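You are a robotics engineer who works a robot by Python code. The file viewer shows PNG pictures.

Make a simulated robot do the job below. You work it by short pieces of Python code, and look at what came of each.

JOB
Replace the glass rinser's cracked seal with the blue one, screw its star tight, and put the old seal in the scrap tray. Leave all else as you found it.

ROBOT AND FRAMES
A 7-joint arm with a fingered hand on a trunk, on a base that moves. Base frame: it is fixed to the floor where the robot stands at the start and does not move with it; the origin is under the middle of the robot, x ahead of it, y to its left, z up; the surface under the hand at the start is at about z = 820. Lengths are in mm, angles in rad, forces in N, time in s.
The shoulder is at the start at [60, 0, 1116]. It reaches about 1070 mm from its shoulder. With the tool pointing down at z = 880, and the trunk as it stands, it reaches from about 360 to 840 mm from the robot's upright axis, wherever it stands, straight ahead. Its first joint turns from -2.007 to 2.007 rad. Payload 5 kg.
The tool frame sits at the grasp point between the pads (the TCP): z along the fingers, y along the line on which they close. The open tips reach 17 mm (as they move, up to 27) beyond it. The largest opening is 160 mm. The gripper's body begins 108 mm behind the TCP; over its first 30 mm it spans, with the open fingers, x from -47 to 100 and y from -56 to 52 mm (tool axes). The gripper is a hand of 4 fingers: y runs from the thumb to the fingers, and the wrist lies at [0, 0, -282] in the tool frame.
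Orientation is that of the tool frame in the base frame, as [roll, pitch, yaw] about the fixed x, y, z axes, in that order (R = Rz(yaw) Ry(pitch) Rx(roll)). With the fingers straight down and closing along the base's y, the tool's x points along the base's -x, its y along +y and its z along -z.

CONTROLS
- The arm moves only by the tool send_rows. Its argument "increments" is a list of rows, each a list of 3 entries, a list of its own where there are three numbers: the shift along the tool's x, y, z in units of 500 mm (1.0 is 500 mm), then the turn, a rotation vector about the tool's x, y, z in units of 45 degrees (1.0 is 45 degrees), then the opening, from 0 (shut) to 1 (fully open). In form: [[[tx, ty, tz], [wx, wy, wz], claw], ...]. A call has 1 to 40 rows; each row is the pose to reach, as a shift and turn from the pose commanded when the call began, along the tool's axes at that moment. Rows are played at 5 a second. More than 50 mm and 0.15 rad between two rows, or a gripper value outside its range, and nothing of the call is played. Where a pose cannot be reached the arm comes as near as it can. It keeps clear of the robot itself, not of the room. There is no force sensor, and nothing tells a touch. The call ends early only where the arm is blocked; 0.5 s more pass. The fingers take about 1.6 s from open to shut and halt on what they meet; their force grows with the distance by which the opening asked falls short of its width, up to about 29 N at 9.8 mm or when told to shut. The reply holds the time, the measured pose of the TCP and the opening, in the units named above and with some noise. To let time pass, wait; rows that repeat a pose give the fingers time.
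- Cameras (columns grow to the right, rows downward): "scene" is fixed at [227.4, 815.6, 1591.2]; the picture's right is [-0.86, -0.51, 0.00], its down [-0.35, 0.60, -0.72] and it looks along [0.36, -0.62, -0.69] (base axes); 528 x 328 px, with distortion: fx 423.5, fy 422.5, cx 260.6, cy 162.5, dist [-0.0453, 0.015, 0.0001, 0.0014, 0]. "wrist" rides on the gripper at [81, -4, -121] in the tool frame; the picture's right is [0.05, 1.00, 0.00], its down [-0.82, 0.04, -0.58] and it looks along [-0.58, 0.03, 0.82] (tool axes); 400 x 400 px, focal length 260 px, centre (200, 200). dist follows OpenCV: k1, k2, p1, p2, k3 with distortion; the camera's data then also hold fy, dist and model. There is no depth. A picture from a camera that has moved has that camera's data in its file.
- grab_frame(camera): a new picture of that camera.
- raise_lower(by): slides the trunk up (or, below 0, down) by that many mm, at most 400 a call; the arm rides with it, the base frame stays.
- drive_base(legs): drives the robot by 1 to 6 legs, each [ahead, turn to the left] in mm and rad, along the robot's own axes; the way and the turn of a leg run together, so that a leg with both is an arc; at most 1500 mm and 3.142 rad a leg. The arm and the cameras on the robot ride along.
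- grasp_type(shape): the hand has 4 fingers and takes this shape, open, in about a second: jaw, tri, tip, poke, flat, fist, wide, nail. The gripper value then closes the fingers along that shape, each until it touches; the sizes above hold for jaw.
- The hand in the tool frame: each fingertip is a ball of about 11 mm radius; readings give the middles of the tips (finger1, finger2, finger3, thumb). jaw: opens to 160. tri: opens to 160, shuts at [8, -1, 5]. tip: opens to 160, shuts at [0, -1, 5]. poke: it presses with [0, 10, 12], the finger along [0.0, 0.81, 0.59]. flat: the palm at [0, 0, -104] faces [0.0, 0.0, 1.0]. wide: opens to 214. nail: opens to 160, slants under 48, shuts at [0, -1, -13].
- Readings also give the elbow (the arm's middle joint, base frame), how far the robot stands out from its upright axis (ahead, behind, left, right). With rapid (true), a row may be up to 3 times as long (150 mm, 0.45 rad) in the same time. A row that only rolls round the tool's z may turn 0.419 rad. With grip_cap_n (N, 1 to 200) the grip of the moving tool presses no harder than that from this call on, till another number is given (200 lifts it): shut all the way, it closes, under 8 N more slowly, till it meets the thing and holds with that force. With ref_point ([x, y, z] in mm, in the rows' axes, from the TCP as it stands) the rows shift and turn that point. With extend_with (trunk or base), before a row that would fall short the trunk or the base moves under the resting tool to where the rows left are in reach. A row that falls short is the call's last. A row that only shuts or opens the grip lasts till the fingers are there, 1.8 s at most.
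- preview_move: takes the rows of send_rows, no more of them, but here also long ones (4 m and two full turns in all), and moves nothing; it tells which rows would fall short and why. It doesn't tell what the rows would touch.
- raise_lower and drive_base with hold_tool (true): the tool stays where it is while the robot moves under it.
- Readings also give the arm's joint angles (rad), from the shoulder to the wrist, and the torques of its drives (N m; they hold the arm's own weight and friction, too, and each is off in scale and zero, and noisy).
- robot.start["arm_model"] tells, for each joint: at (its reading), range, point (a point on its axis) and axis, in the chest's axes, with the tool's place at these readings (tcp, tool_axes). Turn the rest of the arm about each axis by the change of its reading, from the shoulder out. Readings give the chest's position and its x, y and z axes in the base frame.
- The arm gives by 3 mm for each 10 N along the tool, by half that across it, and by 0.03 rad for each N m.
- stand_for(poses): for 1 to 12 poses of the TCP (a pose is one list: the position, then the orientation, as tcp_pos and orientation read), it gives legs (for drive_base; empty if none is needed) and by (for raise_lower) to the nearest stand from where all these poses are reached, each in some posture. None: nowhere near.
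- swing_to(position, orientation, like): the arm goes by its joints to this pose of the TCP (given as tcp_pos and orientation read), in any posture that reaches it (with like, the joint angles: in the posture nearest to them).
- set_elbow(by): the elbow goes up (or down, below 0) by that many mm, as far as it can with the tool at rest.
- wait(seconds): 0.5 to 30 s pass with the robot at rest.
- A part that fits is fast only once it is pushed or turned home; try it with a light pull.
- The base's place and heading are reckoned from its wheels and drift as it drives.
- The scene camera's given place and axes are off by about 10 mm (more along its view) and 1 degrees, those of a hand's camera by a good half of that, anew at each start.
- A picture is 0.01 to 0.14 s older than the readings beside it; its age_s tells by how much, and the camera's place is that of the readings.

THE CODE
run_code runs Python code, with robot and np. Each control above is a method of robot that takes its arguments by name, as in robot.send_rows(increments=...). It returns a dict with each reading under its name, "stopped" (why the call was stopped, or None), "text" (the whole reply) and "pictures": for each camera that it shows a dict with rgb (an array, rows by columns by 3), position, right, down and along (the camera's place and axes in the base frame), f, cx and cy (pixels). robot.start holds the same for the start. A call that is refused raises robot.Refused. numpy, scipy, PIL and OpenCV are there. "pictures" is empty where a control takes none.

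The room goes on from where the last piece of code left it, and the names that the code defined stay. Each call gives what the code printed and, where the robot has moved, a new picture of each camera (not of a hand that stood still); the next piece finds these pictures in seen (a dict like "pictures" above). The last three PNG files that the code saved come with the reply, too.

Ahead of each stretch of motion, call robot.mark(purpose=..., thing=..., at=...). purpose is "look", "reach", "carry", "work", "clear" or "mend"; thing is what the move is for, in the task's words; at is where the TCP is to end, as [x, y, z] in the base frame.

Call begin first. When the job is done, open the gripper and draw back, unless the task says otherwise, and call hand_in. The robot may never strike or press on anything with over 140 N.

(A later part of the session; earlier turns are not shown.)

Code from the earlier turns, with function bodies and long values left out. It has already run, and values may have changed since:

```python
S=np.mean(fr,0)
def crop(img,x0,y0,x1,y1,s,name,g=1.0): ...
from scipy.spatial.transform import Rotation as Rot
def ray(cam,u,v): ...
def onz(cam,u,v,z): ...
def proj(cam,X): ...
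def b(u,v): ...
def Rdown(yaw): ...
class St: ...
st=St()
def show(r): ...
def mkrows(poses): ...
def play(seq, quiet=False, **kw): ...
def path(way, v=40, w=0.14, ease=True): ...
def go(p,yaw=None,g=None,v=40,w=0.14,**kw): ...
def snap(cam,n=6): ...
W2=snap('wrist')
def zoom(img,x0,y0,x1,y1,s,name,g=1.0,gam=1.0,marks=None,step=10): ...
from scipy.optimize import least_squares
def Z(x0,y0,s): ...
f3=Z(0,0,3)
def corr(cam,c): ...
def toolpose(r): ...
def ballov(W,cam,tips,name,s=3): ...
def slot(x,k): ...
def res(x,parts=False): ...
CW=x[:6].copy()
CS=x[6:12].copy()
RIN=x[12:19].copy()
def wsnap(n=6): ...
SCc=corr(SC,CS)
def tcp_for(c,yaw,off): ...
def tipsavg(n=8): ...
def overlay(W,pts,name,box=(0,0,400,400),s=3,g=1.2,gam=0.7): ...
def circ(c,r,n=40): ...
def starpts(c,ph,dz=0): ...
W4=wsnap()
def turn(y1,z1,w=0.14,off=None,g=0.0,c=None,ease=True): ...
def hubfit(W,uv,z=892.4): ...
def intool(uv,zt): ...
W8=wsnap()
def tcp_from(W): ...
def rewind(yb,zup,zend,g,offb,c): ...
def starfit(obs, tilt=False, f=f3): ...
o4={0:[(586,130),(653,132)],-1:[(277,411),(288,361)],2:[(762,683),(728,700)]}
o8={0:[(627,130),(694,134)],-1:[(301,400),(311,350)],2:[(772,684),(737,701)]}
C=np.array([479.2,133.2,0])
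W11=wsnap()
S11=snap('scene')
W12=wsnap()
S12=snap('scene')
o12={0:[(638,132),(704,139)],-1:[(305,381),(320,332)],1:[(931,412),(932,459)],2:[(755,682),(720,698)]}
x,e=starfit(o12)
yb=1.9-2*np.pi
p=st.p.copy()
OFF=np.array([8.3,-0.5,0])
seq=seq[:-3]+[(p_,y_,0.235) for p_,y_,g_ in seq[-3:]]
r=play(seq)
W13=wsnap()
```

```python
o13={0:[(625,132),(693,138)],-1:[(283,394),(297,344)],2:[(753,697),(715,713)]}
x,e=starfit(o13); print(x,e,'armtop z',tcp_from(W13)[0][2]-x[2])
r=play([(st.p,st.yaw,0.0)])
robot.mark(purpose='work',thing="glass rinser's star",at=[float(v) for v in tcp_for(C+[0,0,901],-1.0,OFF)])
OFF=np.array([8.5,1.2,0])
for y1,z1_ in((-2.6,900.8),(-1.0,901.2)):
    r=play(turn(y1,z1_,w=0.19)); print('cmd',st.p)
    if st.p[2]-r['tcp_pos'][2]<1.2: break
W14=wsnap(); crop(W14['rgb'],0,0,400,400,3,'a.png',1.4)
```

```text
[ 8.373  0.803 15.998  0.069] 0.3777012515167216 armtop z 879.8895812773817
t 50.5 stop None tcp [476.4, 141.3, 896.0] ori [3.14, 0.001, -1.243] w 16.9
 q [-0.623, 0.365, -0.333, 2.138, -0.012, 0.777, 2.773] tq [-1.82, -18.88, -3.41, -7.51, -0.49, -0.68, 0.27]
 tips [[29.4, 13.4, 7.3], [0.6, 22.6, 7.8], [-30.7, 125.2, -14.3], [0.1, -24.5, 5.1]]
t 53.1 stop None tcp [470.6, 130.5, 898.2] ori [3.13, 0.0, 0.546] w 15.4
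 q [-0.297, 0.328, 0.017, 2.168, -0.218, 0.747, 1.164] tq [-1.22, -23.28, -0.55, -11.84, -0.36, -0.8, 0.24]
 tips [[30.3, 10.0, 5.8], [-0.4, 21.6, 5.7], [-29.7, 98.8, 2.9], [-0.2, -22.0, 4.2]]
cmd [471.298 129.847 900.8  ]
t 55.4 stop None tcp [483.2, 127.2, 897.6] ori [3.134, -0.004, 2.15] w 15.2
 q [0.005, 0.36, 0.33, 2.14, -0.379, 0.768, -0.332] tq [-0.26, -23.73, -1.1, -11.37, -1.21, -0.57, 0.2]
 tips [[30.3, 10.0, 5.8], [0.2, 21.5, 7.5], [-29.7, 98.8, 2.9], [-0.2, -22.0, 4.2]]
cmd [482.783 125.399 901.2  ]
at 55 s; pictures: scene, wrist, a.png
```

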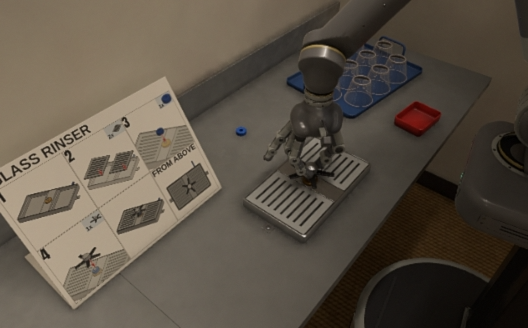

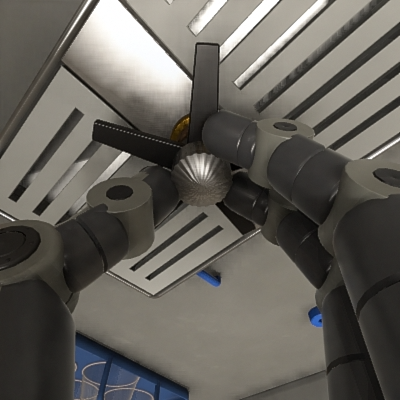

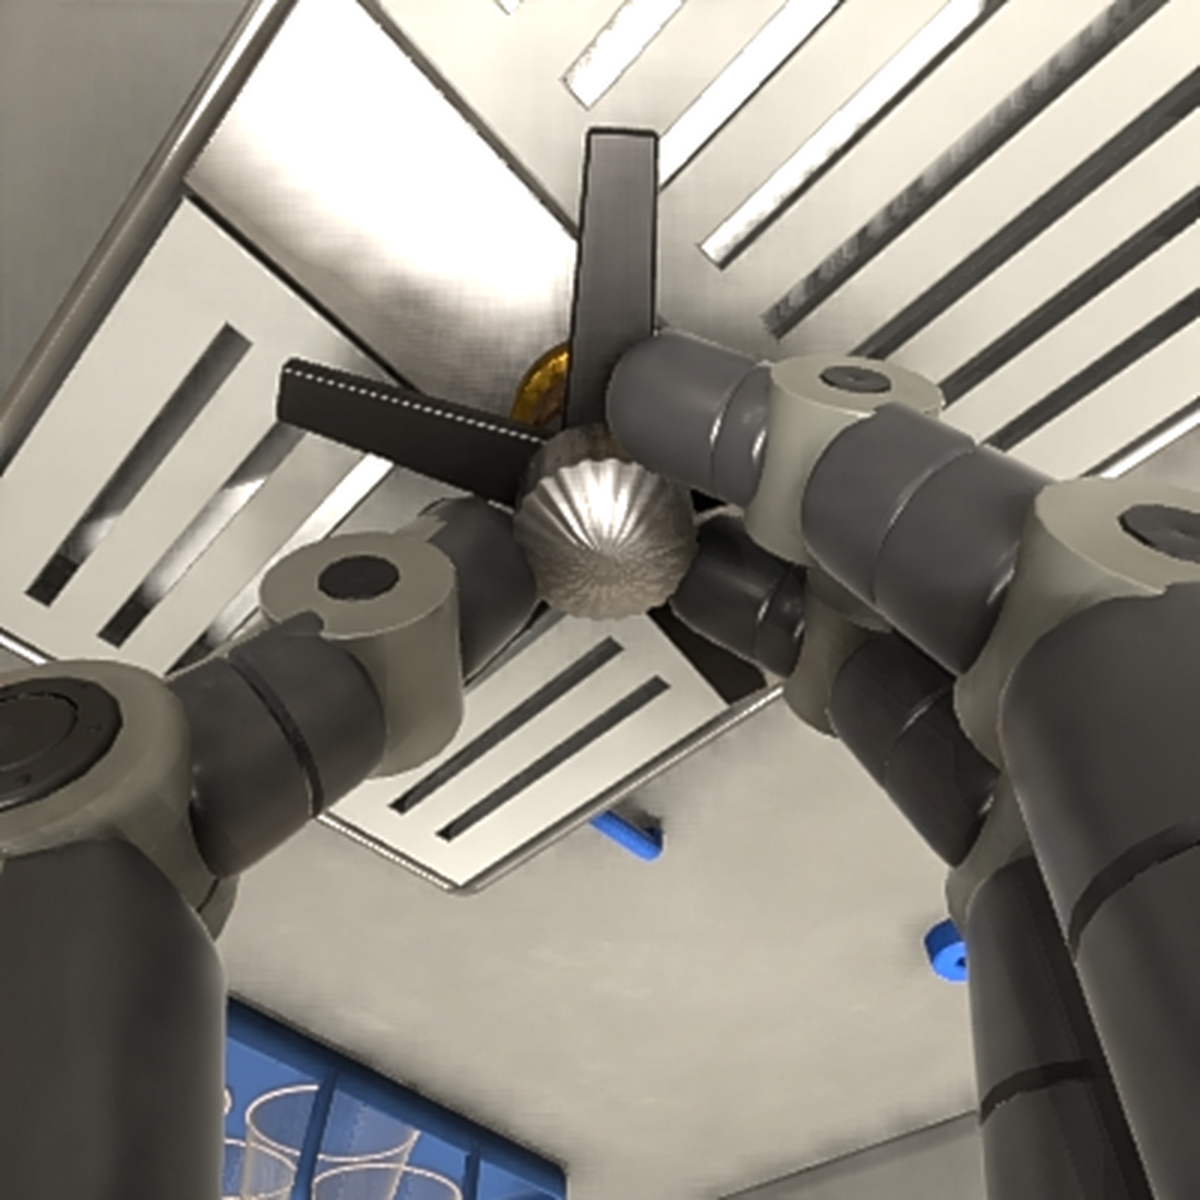

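```python
OFF=np.array([8.2,0.5,0]); C=np.array([479.3,133.4,0])
for y1,z1_ in((0.4,901.8),(1.95,902.4)):
    r=play(turn(y1,z1_,w=0.19)); print('cmd',st.p)
    if st.p[2]-r['tcp_pos'][2]<1.2: break
W15=wsnap(); crop(W15['rgb'],0,0,400,400,3,'a.png',1.4)
S15=snap('scene'); crop(S15['rgb'],260,110,380,220,8,'b.png',1.6)
```

```text
t 57.4 stop None tcp [486.7, 136.2, 899.1] ori [3.134, -0.003, -2.74] w 15.1
 q [0.253, 0.435, 0.641, 2.112, -0.599, 0.833, -1.553] tq [-0.29, -24.29, 2.29, -11.37, -1.01, -0.73, 0.25]
 tips [[29.3, 10.2, 7.0], [0.2, 21.5, 7.5], [-29.7, 94.3, 4.7], [-0.2, -22.0, 4.2]]
cmd [487.047 136.133 901.8  ]
t 59.9 stop None tcp [476.2, 141.0, 898.5] ori [3.129, 0.0, -1.183] w 14.7
 q [0.473, 0.532, 0.939, 2.128, -0.857, 0.923, -2.915] tq [-0.16, -20.85, 5.23, -10.87, -1.27, -0.82, 0.21]
 tips [[29.3, 10.2, 7.0], [0.2, 21.5, 7.5], [-29.7, 94.3, 4.7], [-0.2, -22.0, 4.2]]
cmd [476.729 141.203 902.4  ]
at 60 s; pictures: scene, wrist, a.png, b.png
```

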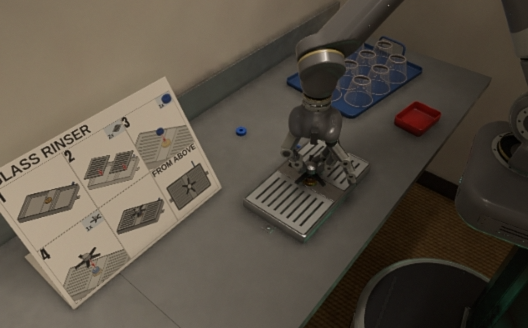

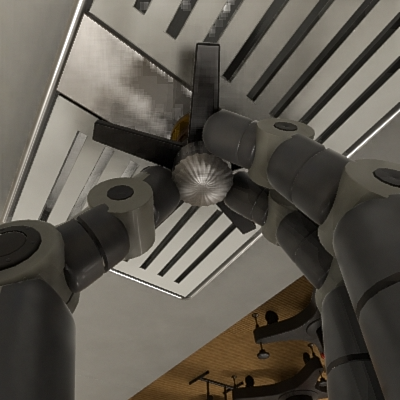

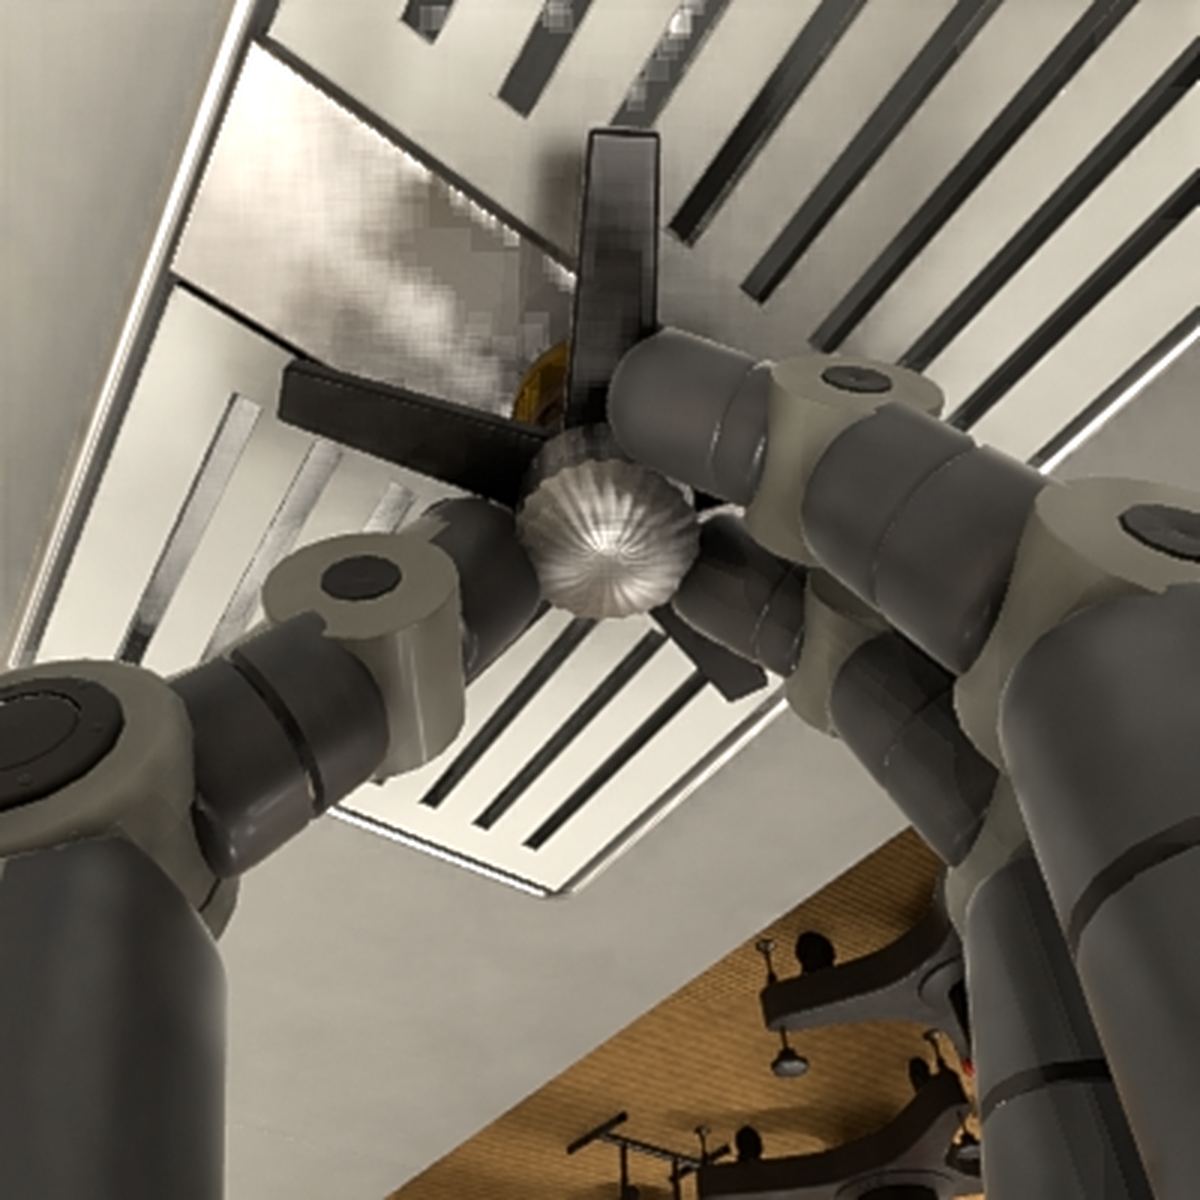

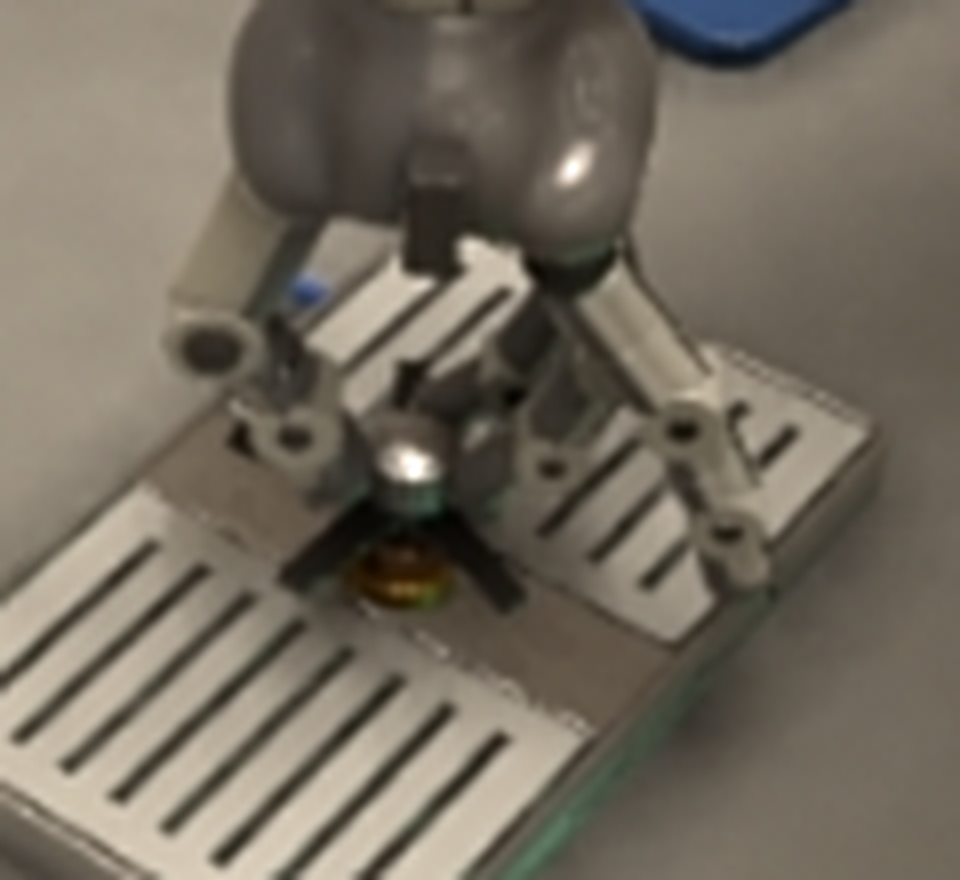

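```python
def refine(W,obs,f=f3):
    X=[slot(RIN,k) for k in obs]; U=np.array([f(*p) for p in obs.values()])
    p0,R0=tcp_from(W)
    def mk(c):
        dR=Rot.from_rotvec(c[3:]).as_matrix(); o=dict(W)
        o['position']=p0+c[:3]+dR@(W['position']-p0)
        for k in('right','down','along'): o[k]=dR@W[k]
        return o
    s=least_squares(lambda c:np.r_[(proj(mk(c),X)-U).ravel()/0.4,c[:3]/1.2,c[3:]/0.005],np.zeros(6))
    return mk(s.x),s.x,np.sqrt(np.mean(s.fun[:-6]**2))*0.4
def K(mi={},pi={},po={},mo={}):
    d={('m',k,'i'):v for k,v in mi.items()}; d.update({('p',k,'i'):v for k,v in pi.items()}); d.update({('p',k,'o'):v for k,v in po.items()}); d.update({('m',k,'o'):v for k,v in mo.items()}); return d
o15={0:[(591,132),(659,134)],-1:[(278,415),(289,367)],2:[(768,683),(733,701)]}
sets=[(0,W4,o4,K({8:(254,214),7:(357,219),6:(458,224),3:(759,240),2:(854,245),1:(952,249)},{},{8:(367,826),7:(428,827),6:(488,829),5:(548,830),4:(608,831),3:(668,832),2:(728,833),1:(787,835)})),
(6.9,W8,o8,K({8:(452,22),7:(545,103),5:(707,242),4:(775,303)},{8:(257,386),7:(338,438),6:(411,483),2:(662,641)},{1:(521,850),2:(472,826),3:(421,803)})),
(13.04,W12,o12,K({8:(416,46),7:(512,113),4:(758,286),3:(829,335),2:(894,381),1:(953,424)},{8:(268,411),7:(349,452),6:(422,492)},{1:(563,841),2:(513,822),3:(462,802)})),
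(13.04,W13,o13,K({8:(398,46),7:(497,115),4:(752,291)},{8:(253,423),7:(335,464)},{1:(559,854),2:(508,835),3:(455,815),4:(399,794)})),
(19.4,W15,o15,K({8:(417,32),7:(512,107),5:(679,237),4:(751,296)},{8:(247,400),6:(402,488)},{1:(533,846),2:(481,825),3:(428,802)}))]
for a,W,o,k in sets:
    Wr,c,e=refine(W,k); p,R=tcp_from(Wr); x,e2=starfit(o); print(a,'tcp',p,'star',p+R@x[:3],'in tool',x,round(e,2),round(e2,2))
```

```text
0 tcp [481.092 141.648 894.626] star [479.88  133.332 876.598] in tool [ 8.342 -0.372 18.052 -0.003] 0.31 0.49
6.9 tcp [479.368 142.445 896.784] star [479.961 133.251 878.478] in tool [ 8.584  3.247 18.324  0.03 ] 0.4 0.35
13.04 tcp [479.5   141.774 900.896] star [479.831 133.398 879.57 ] in tool [ 8.072  2.549 21.293  0.078] 0.37 0.52
13.04 tcp [478.028 141.177 896.236] star [480.003 133.028 880.224] in tool [ 8.373  0.803 15.998  0.069] 0.16 0.38
19.4 tcp [477.368 140.972 898.885] star [479.938 133.122 881.691] in tool [ 8.27   0.4   17.185 -0.008] 0.37 0.45
at 60 s; pictures: none, as the robot has not moved
```

```python
C=np.array([479.5,133.2,0]); yb=1.95-2*np.pi+0.07
robot.mark(purpose='reach',thing="glass rinser's star",at=[float(v) for v in tcp_for(C+[0,0,897.4],yb,[8,-1,0])])
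p=st.p.copy(); p[2]=899.5
r=play([(p,st.yaw,0.27)],quiet=True); print(r['grip_width'],r['fingertips'])
OFF=np.array([8.3,-0.3,0])
seq=rewind(yb,908.5,897.4,0.27,OFF,C); seq=seq[:-3]+[(p_,y_,0.235) for p_,y_,g_ in seq[-3:]]
r=play(seq); print(st.p)
W16=wsnap(); crop(W16['rgb'],0,0,400,400,3,'a.png',1.4)
r=play([(st.p,st.yaw,0.0)])
robot.mark(purpose='work',thing="glass rinser's star",at=[float(v) for v in tcp_for(C+[0,0,903],-1.0,OFF)])
OFF=np.array([8.3,0.5,0])
for y1,z1_ in((-2.7,902.4),(-1.1,902.8)):
    r=play(turn(y1,z1_,w=0.19)); print('cmd',st.p)
    if st.p[2]-r['tcp_pos'][2]<1.2: break
W17=wsnap(); crop(W17['rgb'],0,0,400,400,3,'b.png',1.4)
```

```text
41.7 [[28.9, 31.2, 6.7], [0.1, 31.9, 6.2], [-30.0, 119.8, -10.9], [-0.5, -33.2, 4.3]]
t 67.4 stop None tcp [475.6, 139.7, 897.8] ori [3.141, 0.004, -1.126] w 38.1
 q [-0.562, 0.356, -0.269, 2.142, -0.042, 0.77, 2.679] tq [-1.76, -18.27, -1.8, -7.12, -0.32, -0.25, 0.26]
 tips [[30.1, 29.3, 6.9], [0.4, 28.3, 6.2], [-29.4, 123.6, -13.3], [0.3, -30.9, 3.8]]
[475.626 140.546 897.4  ]
t 68.7 stop None tcp [475.2, 140.6, 897.9] ori [3.139, 0.006, -1.126] w 22.1
 q [-0.562, 0.356, -0.269, 2.142, -0.04, 0.77, 2.679] tq [-0.43, -18.62, -2.74, -8.53, -0.6, -0.87, 0.14]
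 tips [[30.5, 15.9, 4.9], [-0.1, 22.9, 6.1], [-29.4, 121.8, -11.6], [-0.2, -26.5, 3.5]]
t 71.1 stop None tcp [472.7, 130.6, 898.0] ori [3.132, 0.003, 0.442] w 17.4
 q [-0.288, 0.328, 0.028, 2.162, -0.227, 0.761, 1.269] tq [-1.71, -23.45, -0.59, -9.39, -0.22, 0.1, 0.18]
 tips [[30.2, 8.1, 5.9], [-0.1, 21.0, 6.1], [-30.2, 101.9, 2.1], [-0.5, -22.9, 3.0]]
cmd [471.783 130.105 902.4  ]
t 73.5 stop None tcp [482.5, 126.7, 900.3] ori [3.135, 0.0, 2.045] w 17.4
 q [0.045, 0.36, 0.377, 2.145, -0.408, 0.768, -0.201] tq [1.06, -23.49, -1.41, -9.84, -1.22, -0.36, 0.23]
 tips [[30.2, 8.1, 5.9], [-0.1, 21.0, 6.1], [-30.2, 101.9, 2.1], [-0.5, -22.9, 3.0]]
cmd [482.819 125.576 902.8  ]
at 73 s; pictures: scene, wrist, a.png, b.png
```

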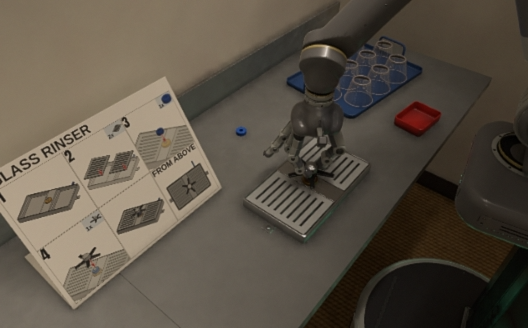

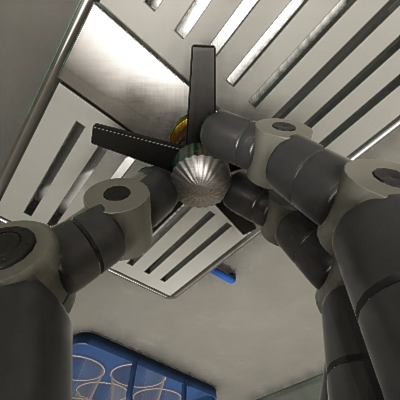

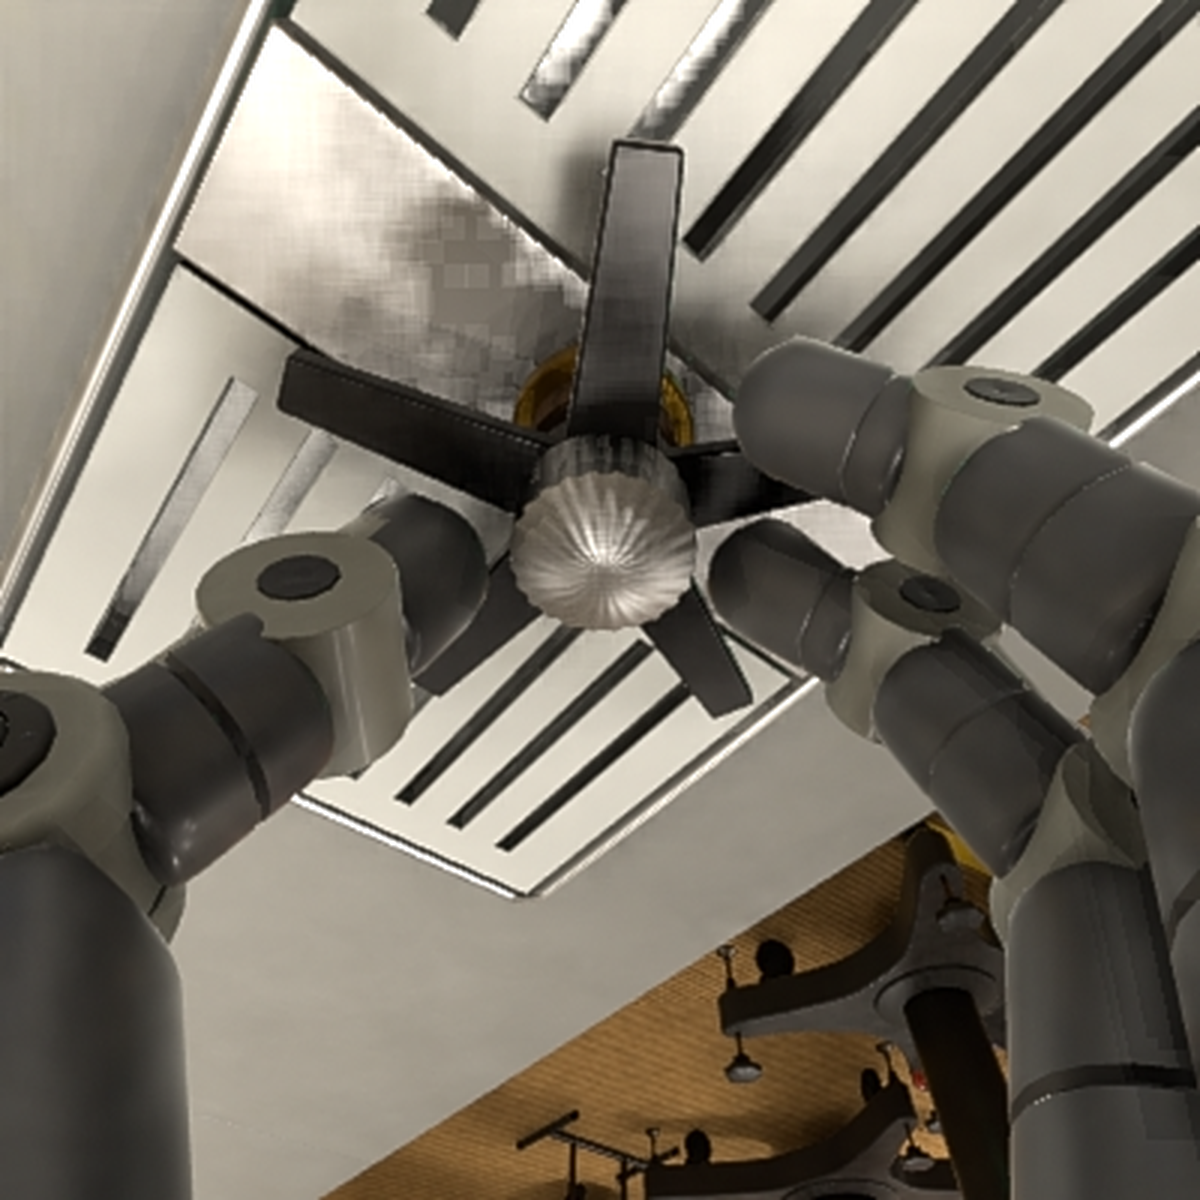

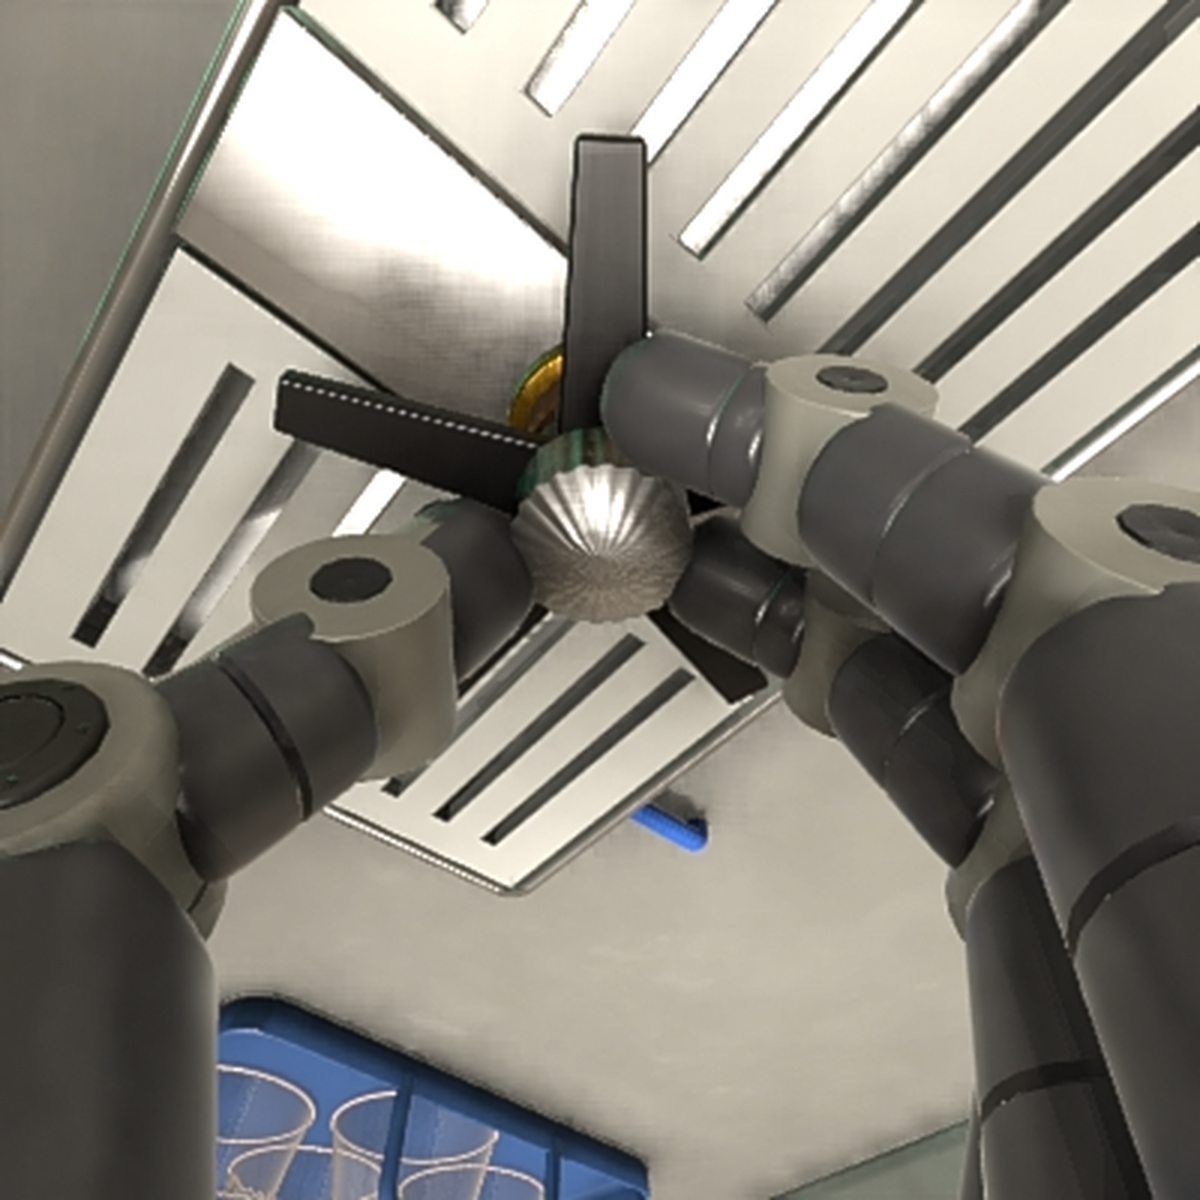

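```python
OFF=np.array([7.9,-0.2,0]); C=np.array([479.6,133.3,0])
for y1,z1_ in((0.4,903.4),(1.95,904.0)):
    r=play(turn(y1,z1_,w=0.19)); print('cmd',st.p)
    if st.p[2]-r['tcp_pos'][2]<1.0: break
W18=wsnap(); crop(W18['rgb'],0,0,400,400,3,'a.png',1.4)
S18=snap('scene'); crop(S18['rgb'],260,110,380,220,8,'b.png',1.6)
```

```text
t 75.5 stop None tcp [485.6, 137.2, 899.5] ori [3.133, -0.002, -2.745] w 17.5
 q [0.279, 0.435, 0.672, 2.115, -0.614, 0.838, -1.538] tq [-1.25, -23.78, 3.25, -11.51, -0.75, -1.03, 0.3]
 tips [[30.2, 8.1, 5.9], [-0.1, 21.0, 6.1], [-30.2, 101.9, 2.1], [-0.5, -22.9, 3.0]]
cmd [486.798 136.561 903.4  ]
t 78.0 stop None tcp [475.7, 141.2, 904.3] ori [-3.139, 0.001, -1.192] w 17.5
 q [0.508, 0.525, 0.974, 2.14, -0.867, 0.92, -2.897] tq [-1.57, -17.24, 4.65, -7.06, -0.31, -0.37, 0.3]
 tips [[30.2, 8.1, 5.9], [-0.1, 21.0, 6.1], [-30.2, 101.9, 2.1], [0.3, -21.8, 2.4]]
cmd [476.49  140.565 904.   ]
at 78 s; pictures: scene, wrist, a.png, b.png
```

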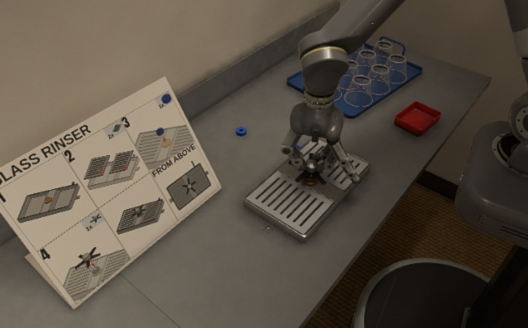

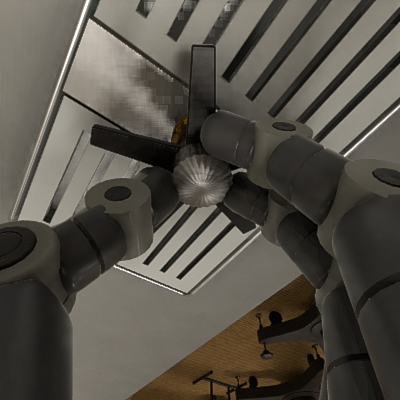

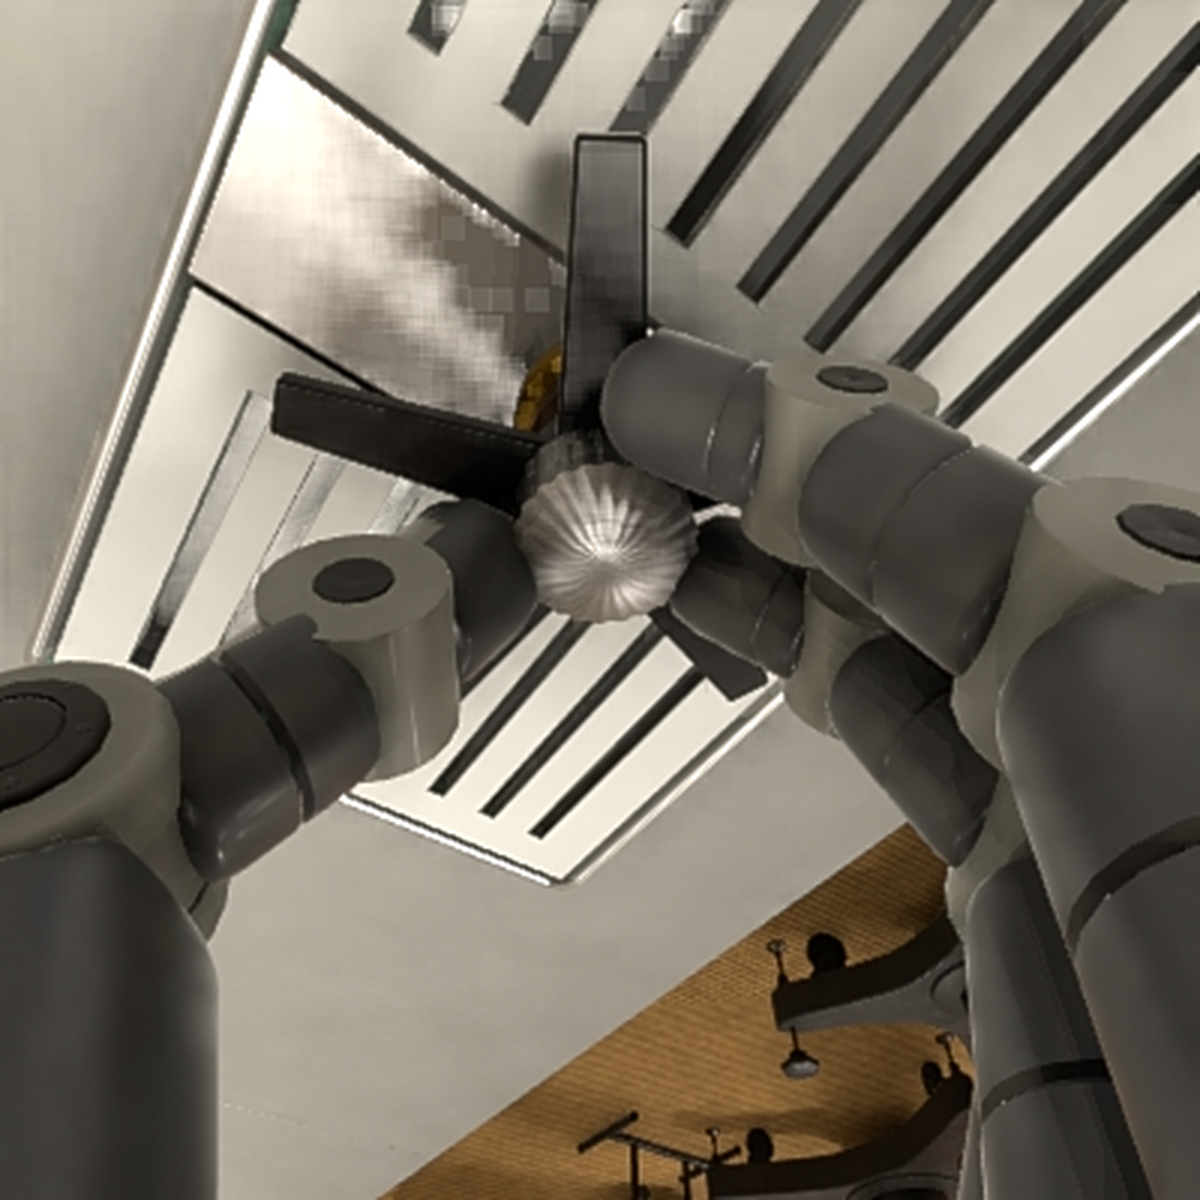

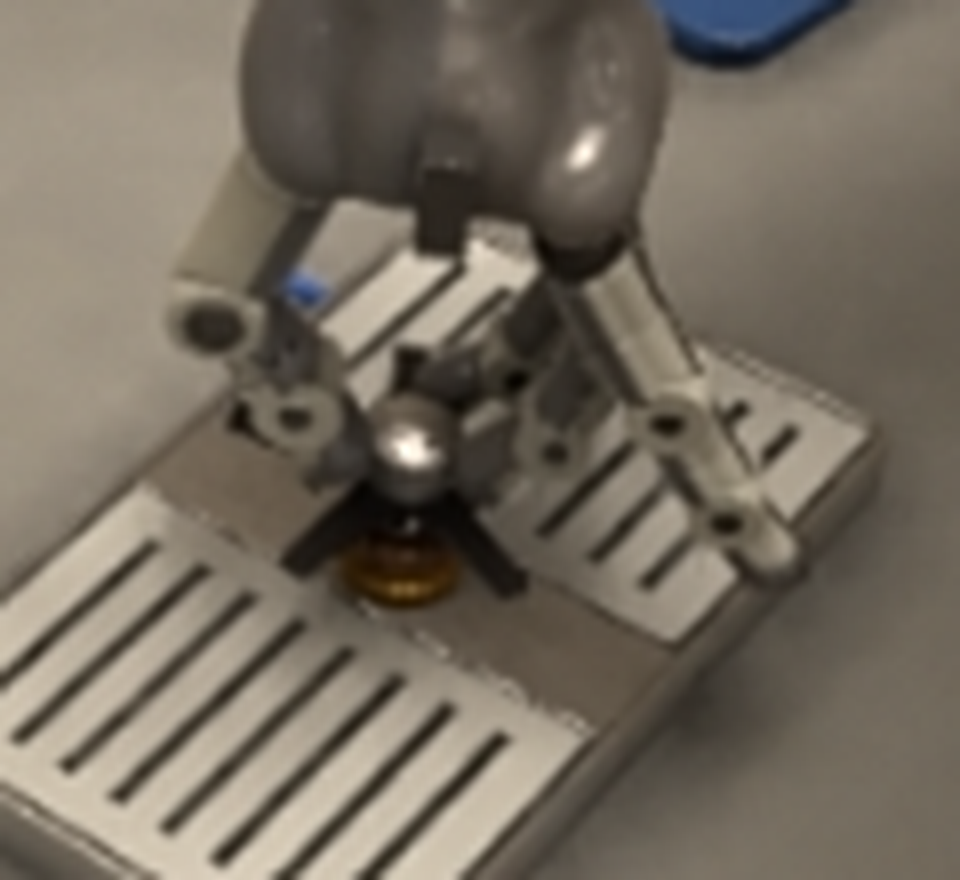

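```python
o18={0:[(578,138),(646,139)],-1:[(272,431),(281,382)],2:[(769,680),(734,700)]}
print(starfit(o18),starfit(o18,True))
robot.mark(purpose='carry',thing="glass rinser's star",at=[476,140,950])
p=st.p.copy()
r=play([(p+[0,0,d],st.yaw,0) for d in(4,10,18,27,36,44,48)])
W19=wsnap(); crop(W19['rgb'],0,0,400,400,3,'a.png',1.4)
S19=snap('scene',16); zoom(S19['rgb'],275,125,345,195,14,'b.png',1.6,0.7)
```

```text
(array([ 7.53 , -0.277, 16.838, -0.033]), np.float64(0.9184579711925709)) (array([ 7.641, -0.109, 16.505, -0.029,  0.026,  0.014]), np.float64(0.32885505258472264))
t 79.9 stop None tcp [476.9, 139.1, 951.9] ori [-3.139, 0.002, -1.195] w 16.5
 q [0.635, 0.476, 1.129, 2.108, -0.841, 1.049, -2.979] tq [-1.1, -15.07, 4.59, -7.98, -0.26, -0.32, 0.28]
 tips [[30.2, 8.1, 5.9], [0.4, 21.9, 7.1], [-30.2, 101.9, 2.1], [0.3, -21.8, 2.4]]
at 80 s; pictures: scene, wrist, a.png, b.png
```

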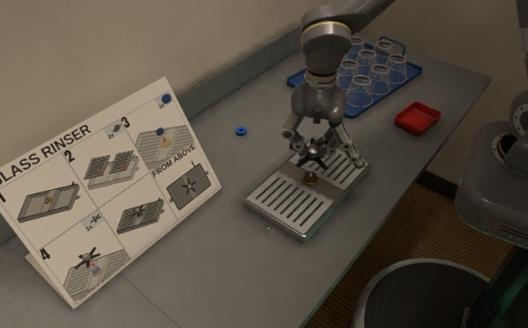

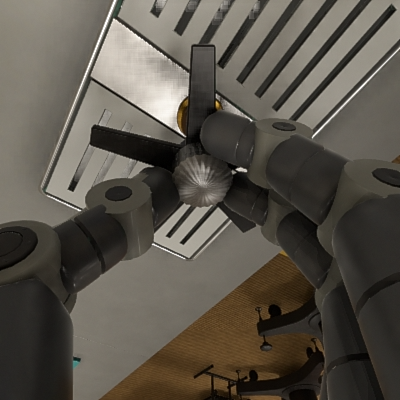

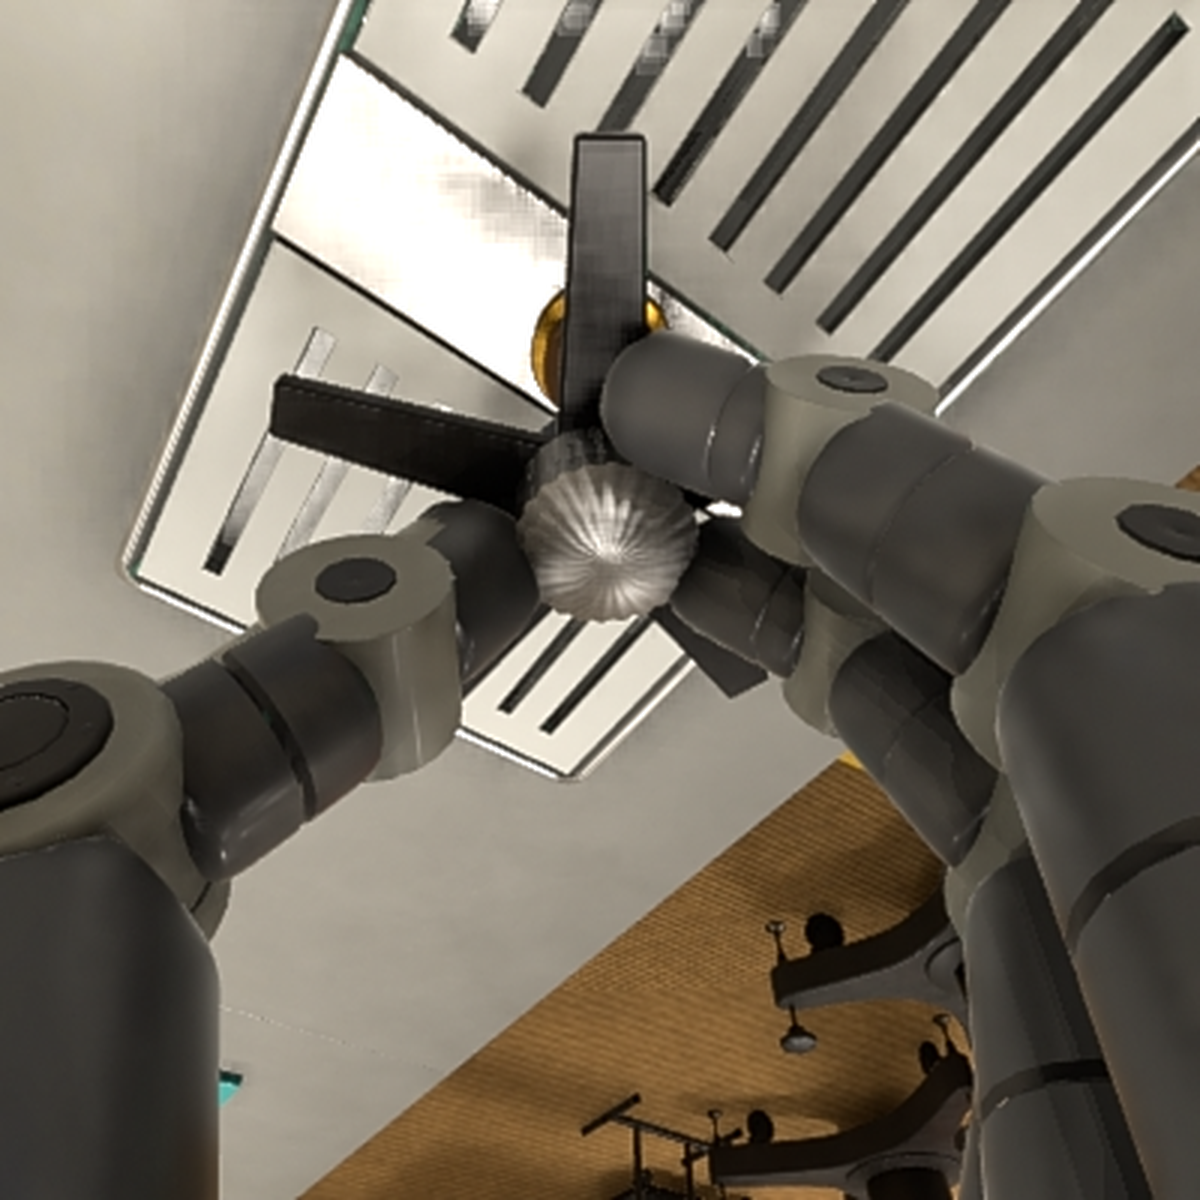

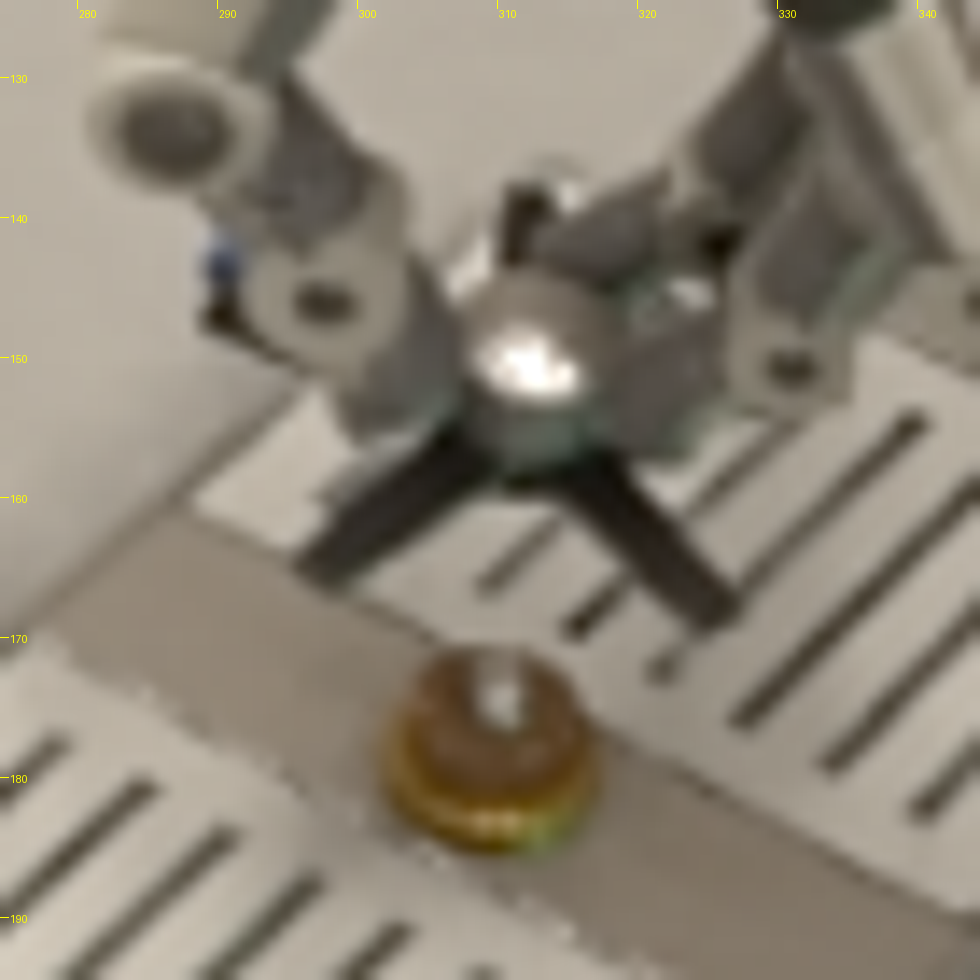

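```python
S19c=corr(S19,CS)
p,R=tcp_from(W19); sc=p+R@np.array([7.6,-0.2,16.7]); print('star',sc)
mk=circ(sc+[0,0,15.7],15)+circ(sc+[0,0,-8],15)+circ([479.9,133.3,847],19)+circ([479.9,133.3,864],15)
zoom(S19['rgb'],275,125,345,195,14,'a.png',1.6,0.7,marks=proj(S19c,mk))
# counter front edge
def plane(cam,a,b_):
    o,r1=ray(cam,*a);_,r2=ray(cam,*b_);n=np.cross(r1,r2);n/=np.linalg.norm(n);return n,n@o
W2c=corr(W2,CW)
n1,d1=plane(SCc,b(1190,705),b(925,1050))
for W,a,b_ in((W2c,(145,1130),(795,775)),(W8,(375,1200),(915,830)),(W19,(295,1200),(838,757))):
    n2,d2=plane(W,f3(*a),f3(*b_))
    print([np.linalg.solve(np.array([n1,n2,[0,1,0]]),[d1,d2,y]) for y in(100,300)])
zoom(W14['rgb'],295,295,335,335,20,'b.png',1.2,0.7)
zoom(S,225,115,257,147,25,'c.png',1.6,0.7)
```

```text
star [480.373 132.225 934.534]
[array([280.584, 100.   , 822.251]), array([315.533, 300.   , 820.277])]
[array([281.522, 100.   , 818.159]), array([315.321, 300.   , 821.201])]
[array([281.224, 100.   , 819.461]), array([315.99 , 300.   , 818.283])]
at 80 s; pictures: a.png, b.png, c.png
```

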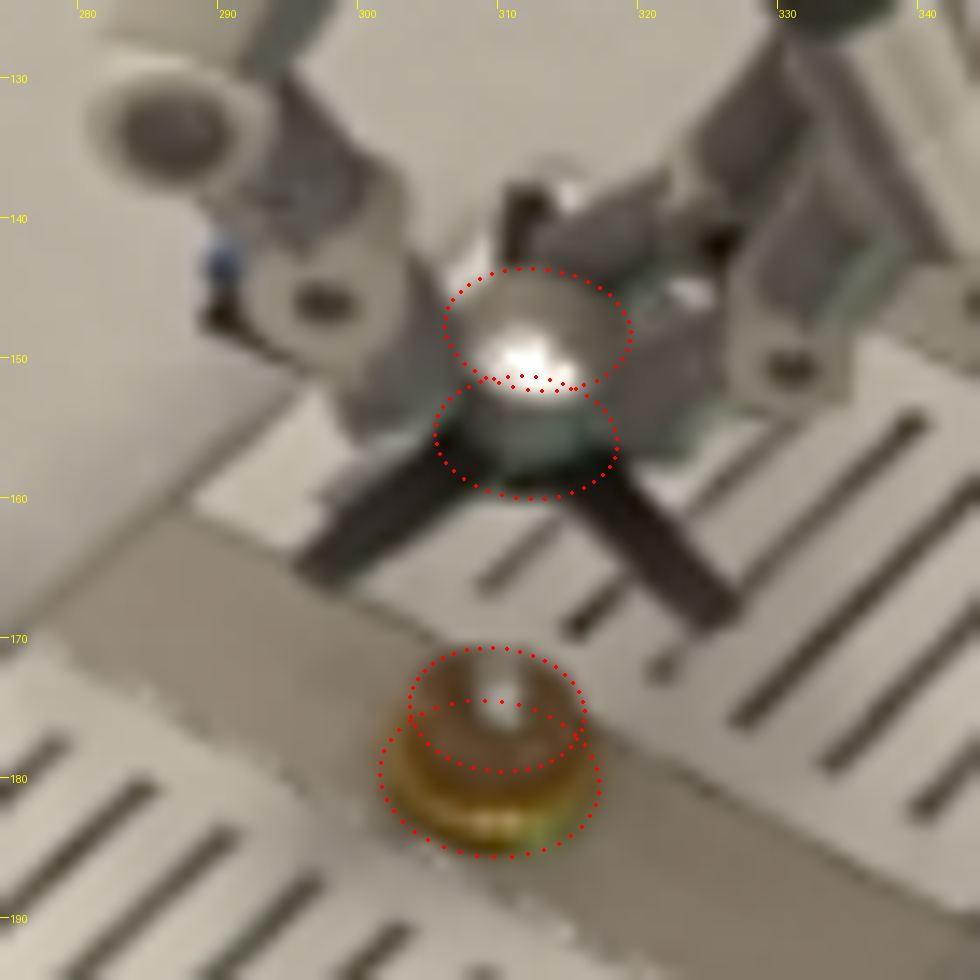

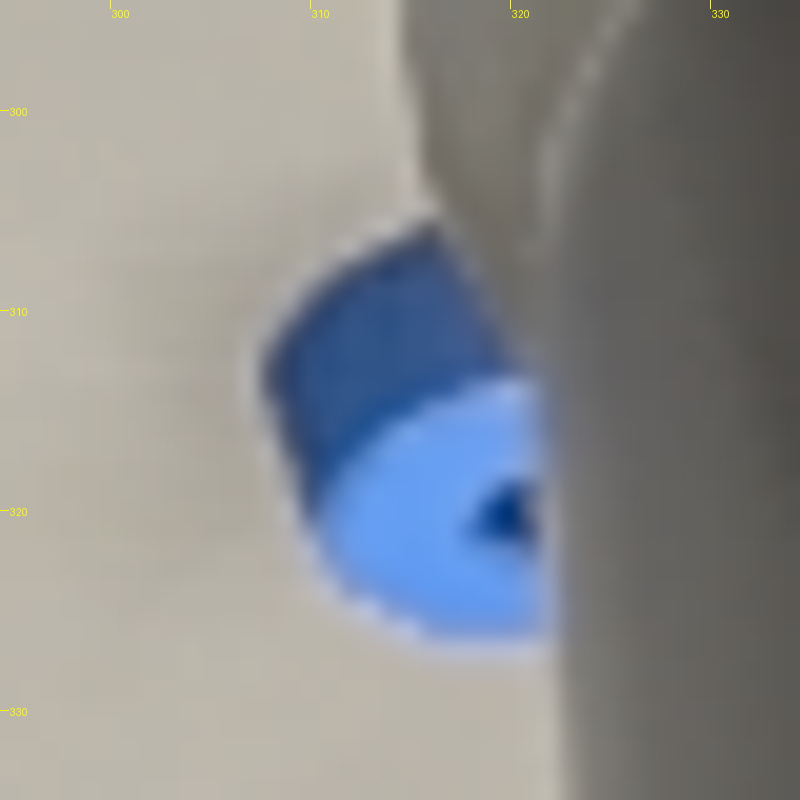

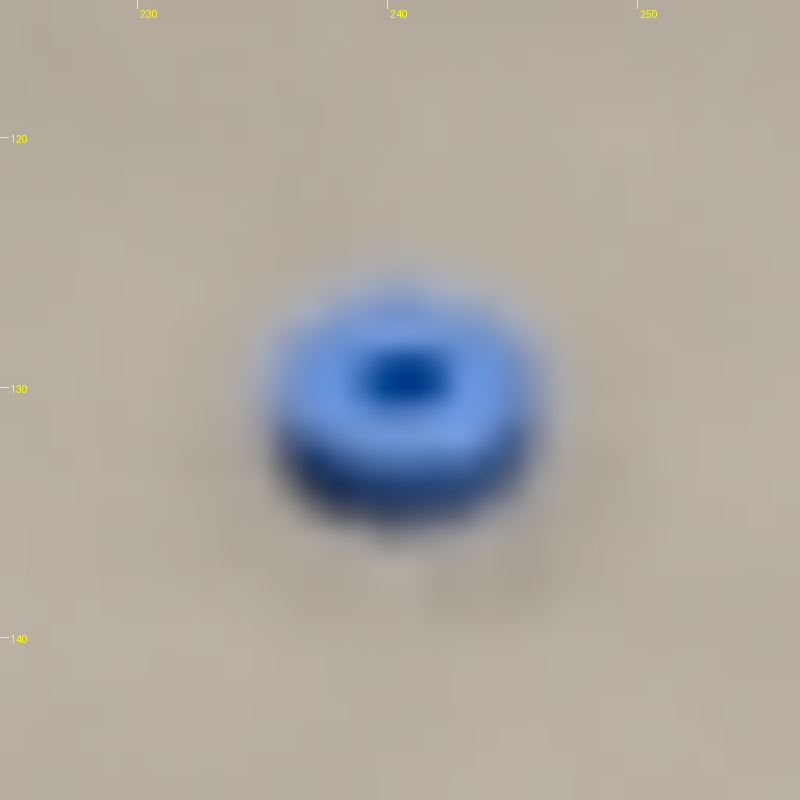

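```python
PARK=np.array([516.,360,0])
robot.mark(purpose='carry',thing="glass rinser's star",at=[516,360,848])
p=st.p.copy()
seq=path([([495,245,945],1.95,0),([511,330,910],1.95,0),(PARK+[0,0,868],1.95,0)],v=36)
seq+=[(PARK+[0,0,z],1.95,0) for z in(859,853,850,847.5)]
r=play(seq); print('cmd',st.p)
W20=wsnap(); crop(W20['rgb'],0,0,400,400,3,'a.png',1.4)
S20=snap('scene',16); zoom(S20['rgb'],205,140,345,290,8,'b.png',1.6,0.7)
```

```text
t 82.6 stop None tcp [516.1, 359.2, 847.7] ori [-3.139, 0.002, -1.195] w 16.5
 q [-0.073, 0.899, 0.846, 1.676, -1.107, 1.114, -2.59] tq [-0.64, -25.25, 5.5, -5.97, -0.56, -0.39, 0.25]
 tips [[30.2, 8.1, 5.9], [0.4, 21.9, 7.1], [-30.2, 101.9, 2.1], [0.3, -21.8, 2.4]]
cmd [516.  360.  847.5]
at 83 s; pictures: scene, wrist, a.png, b.png
```

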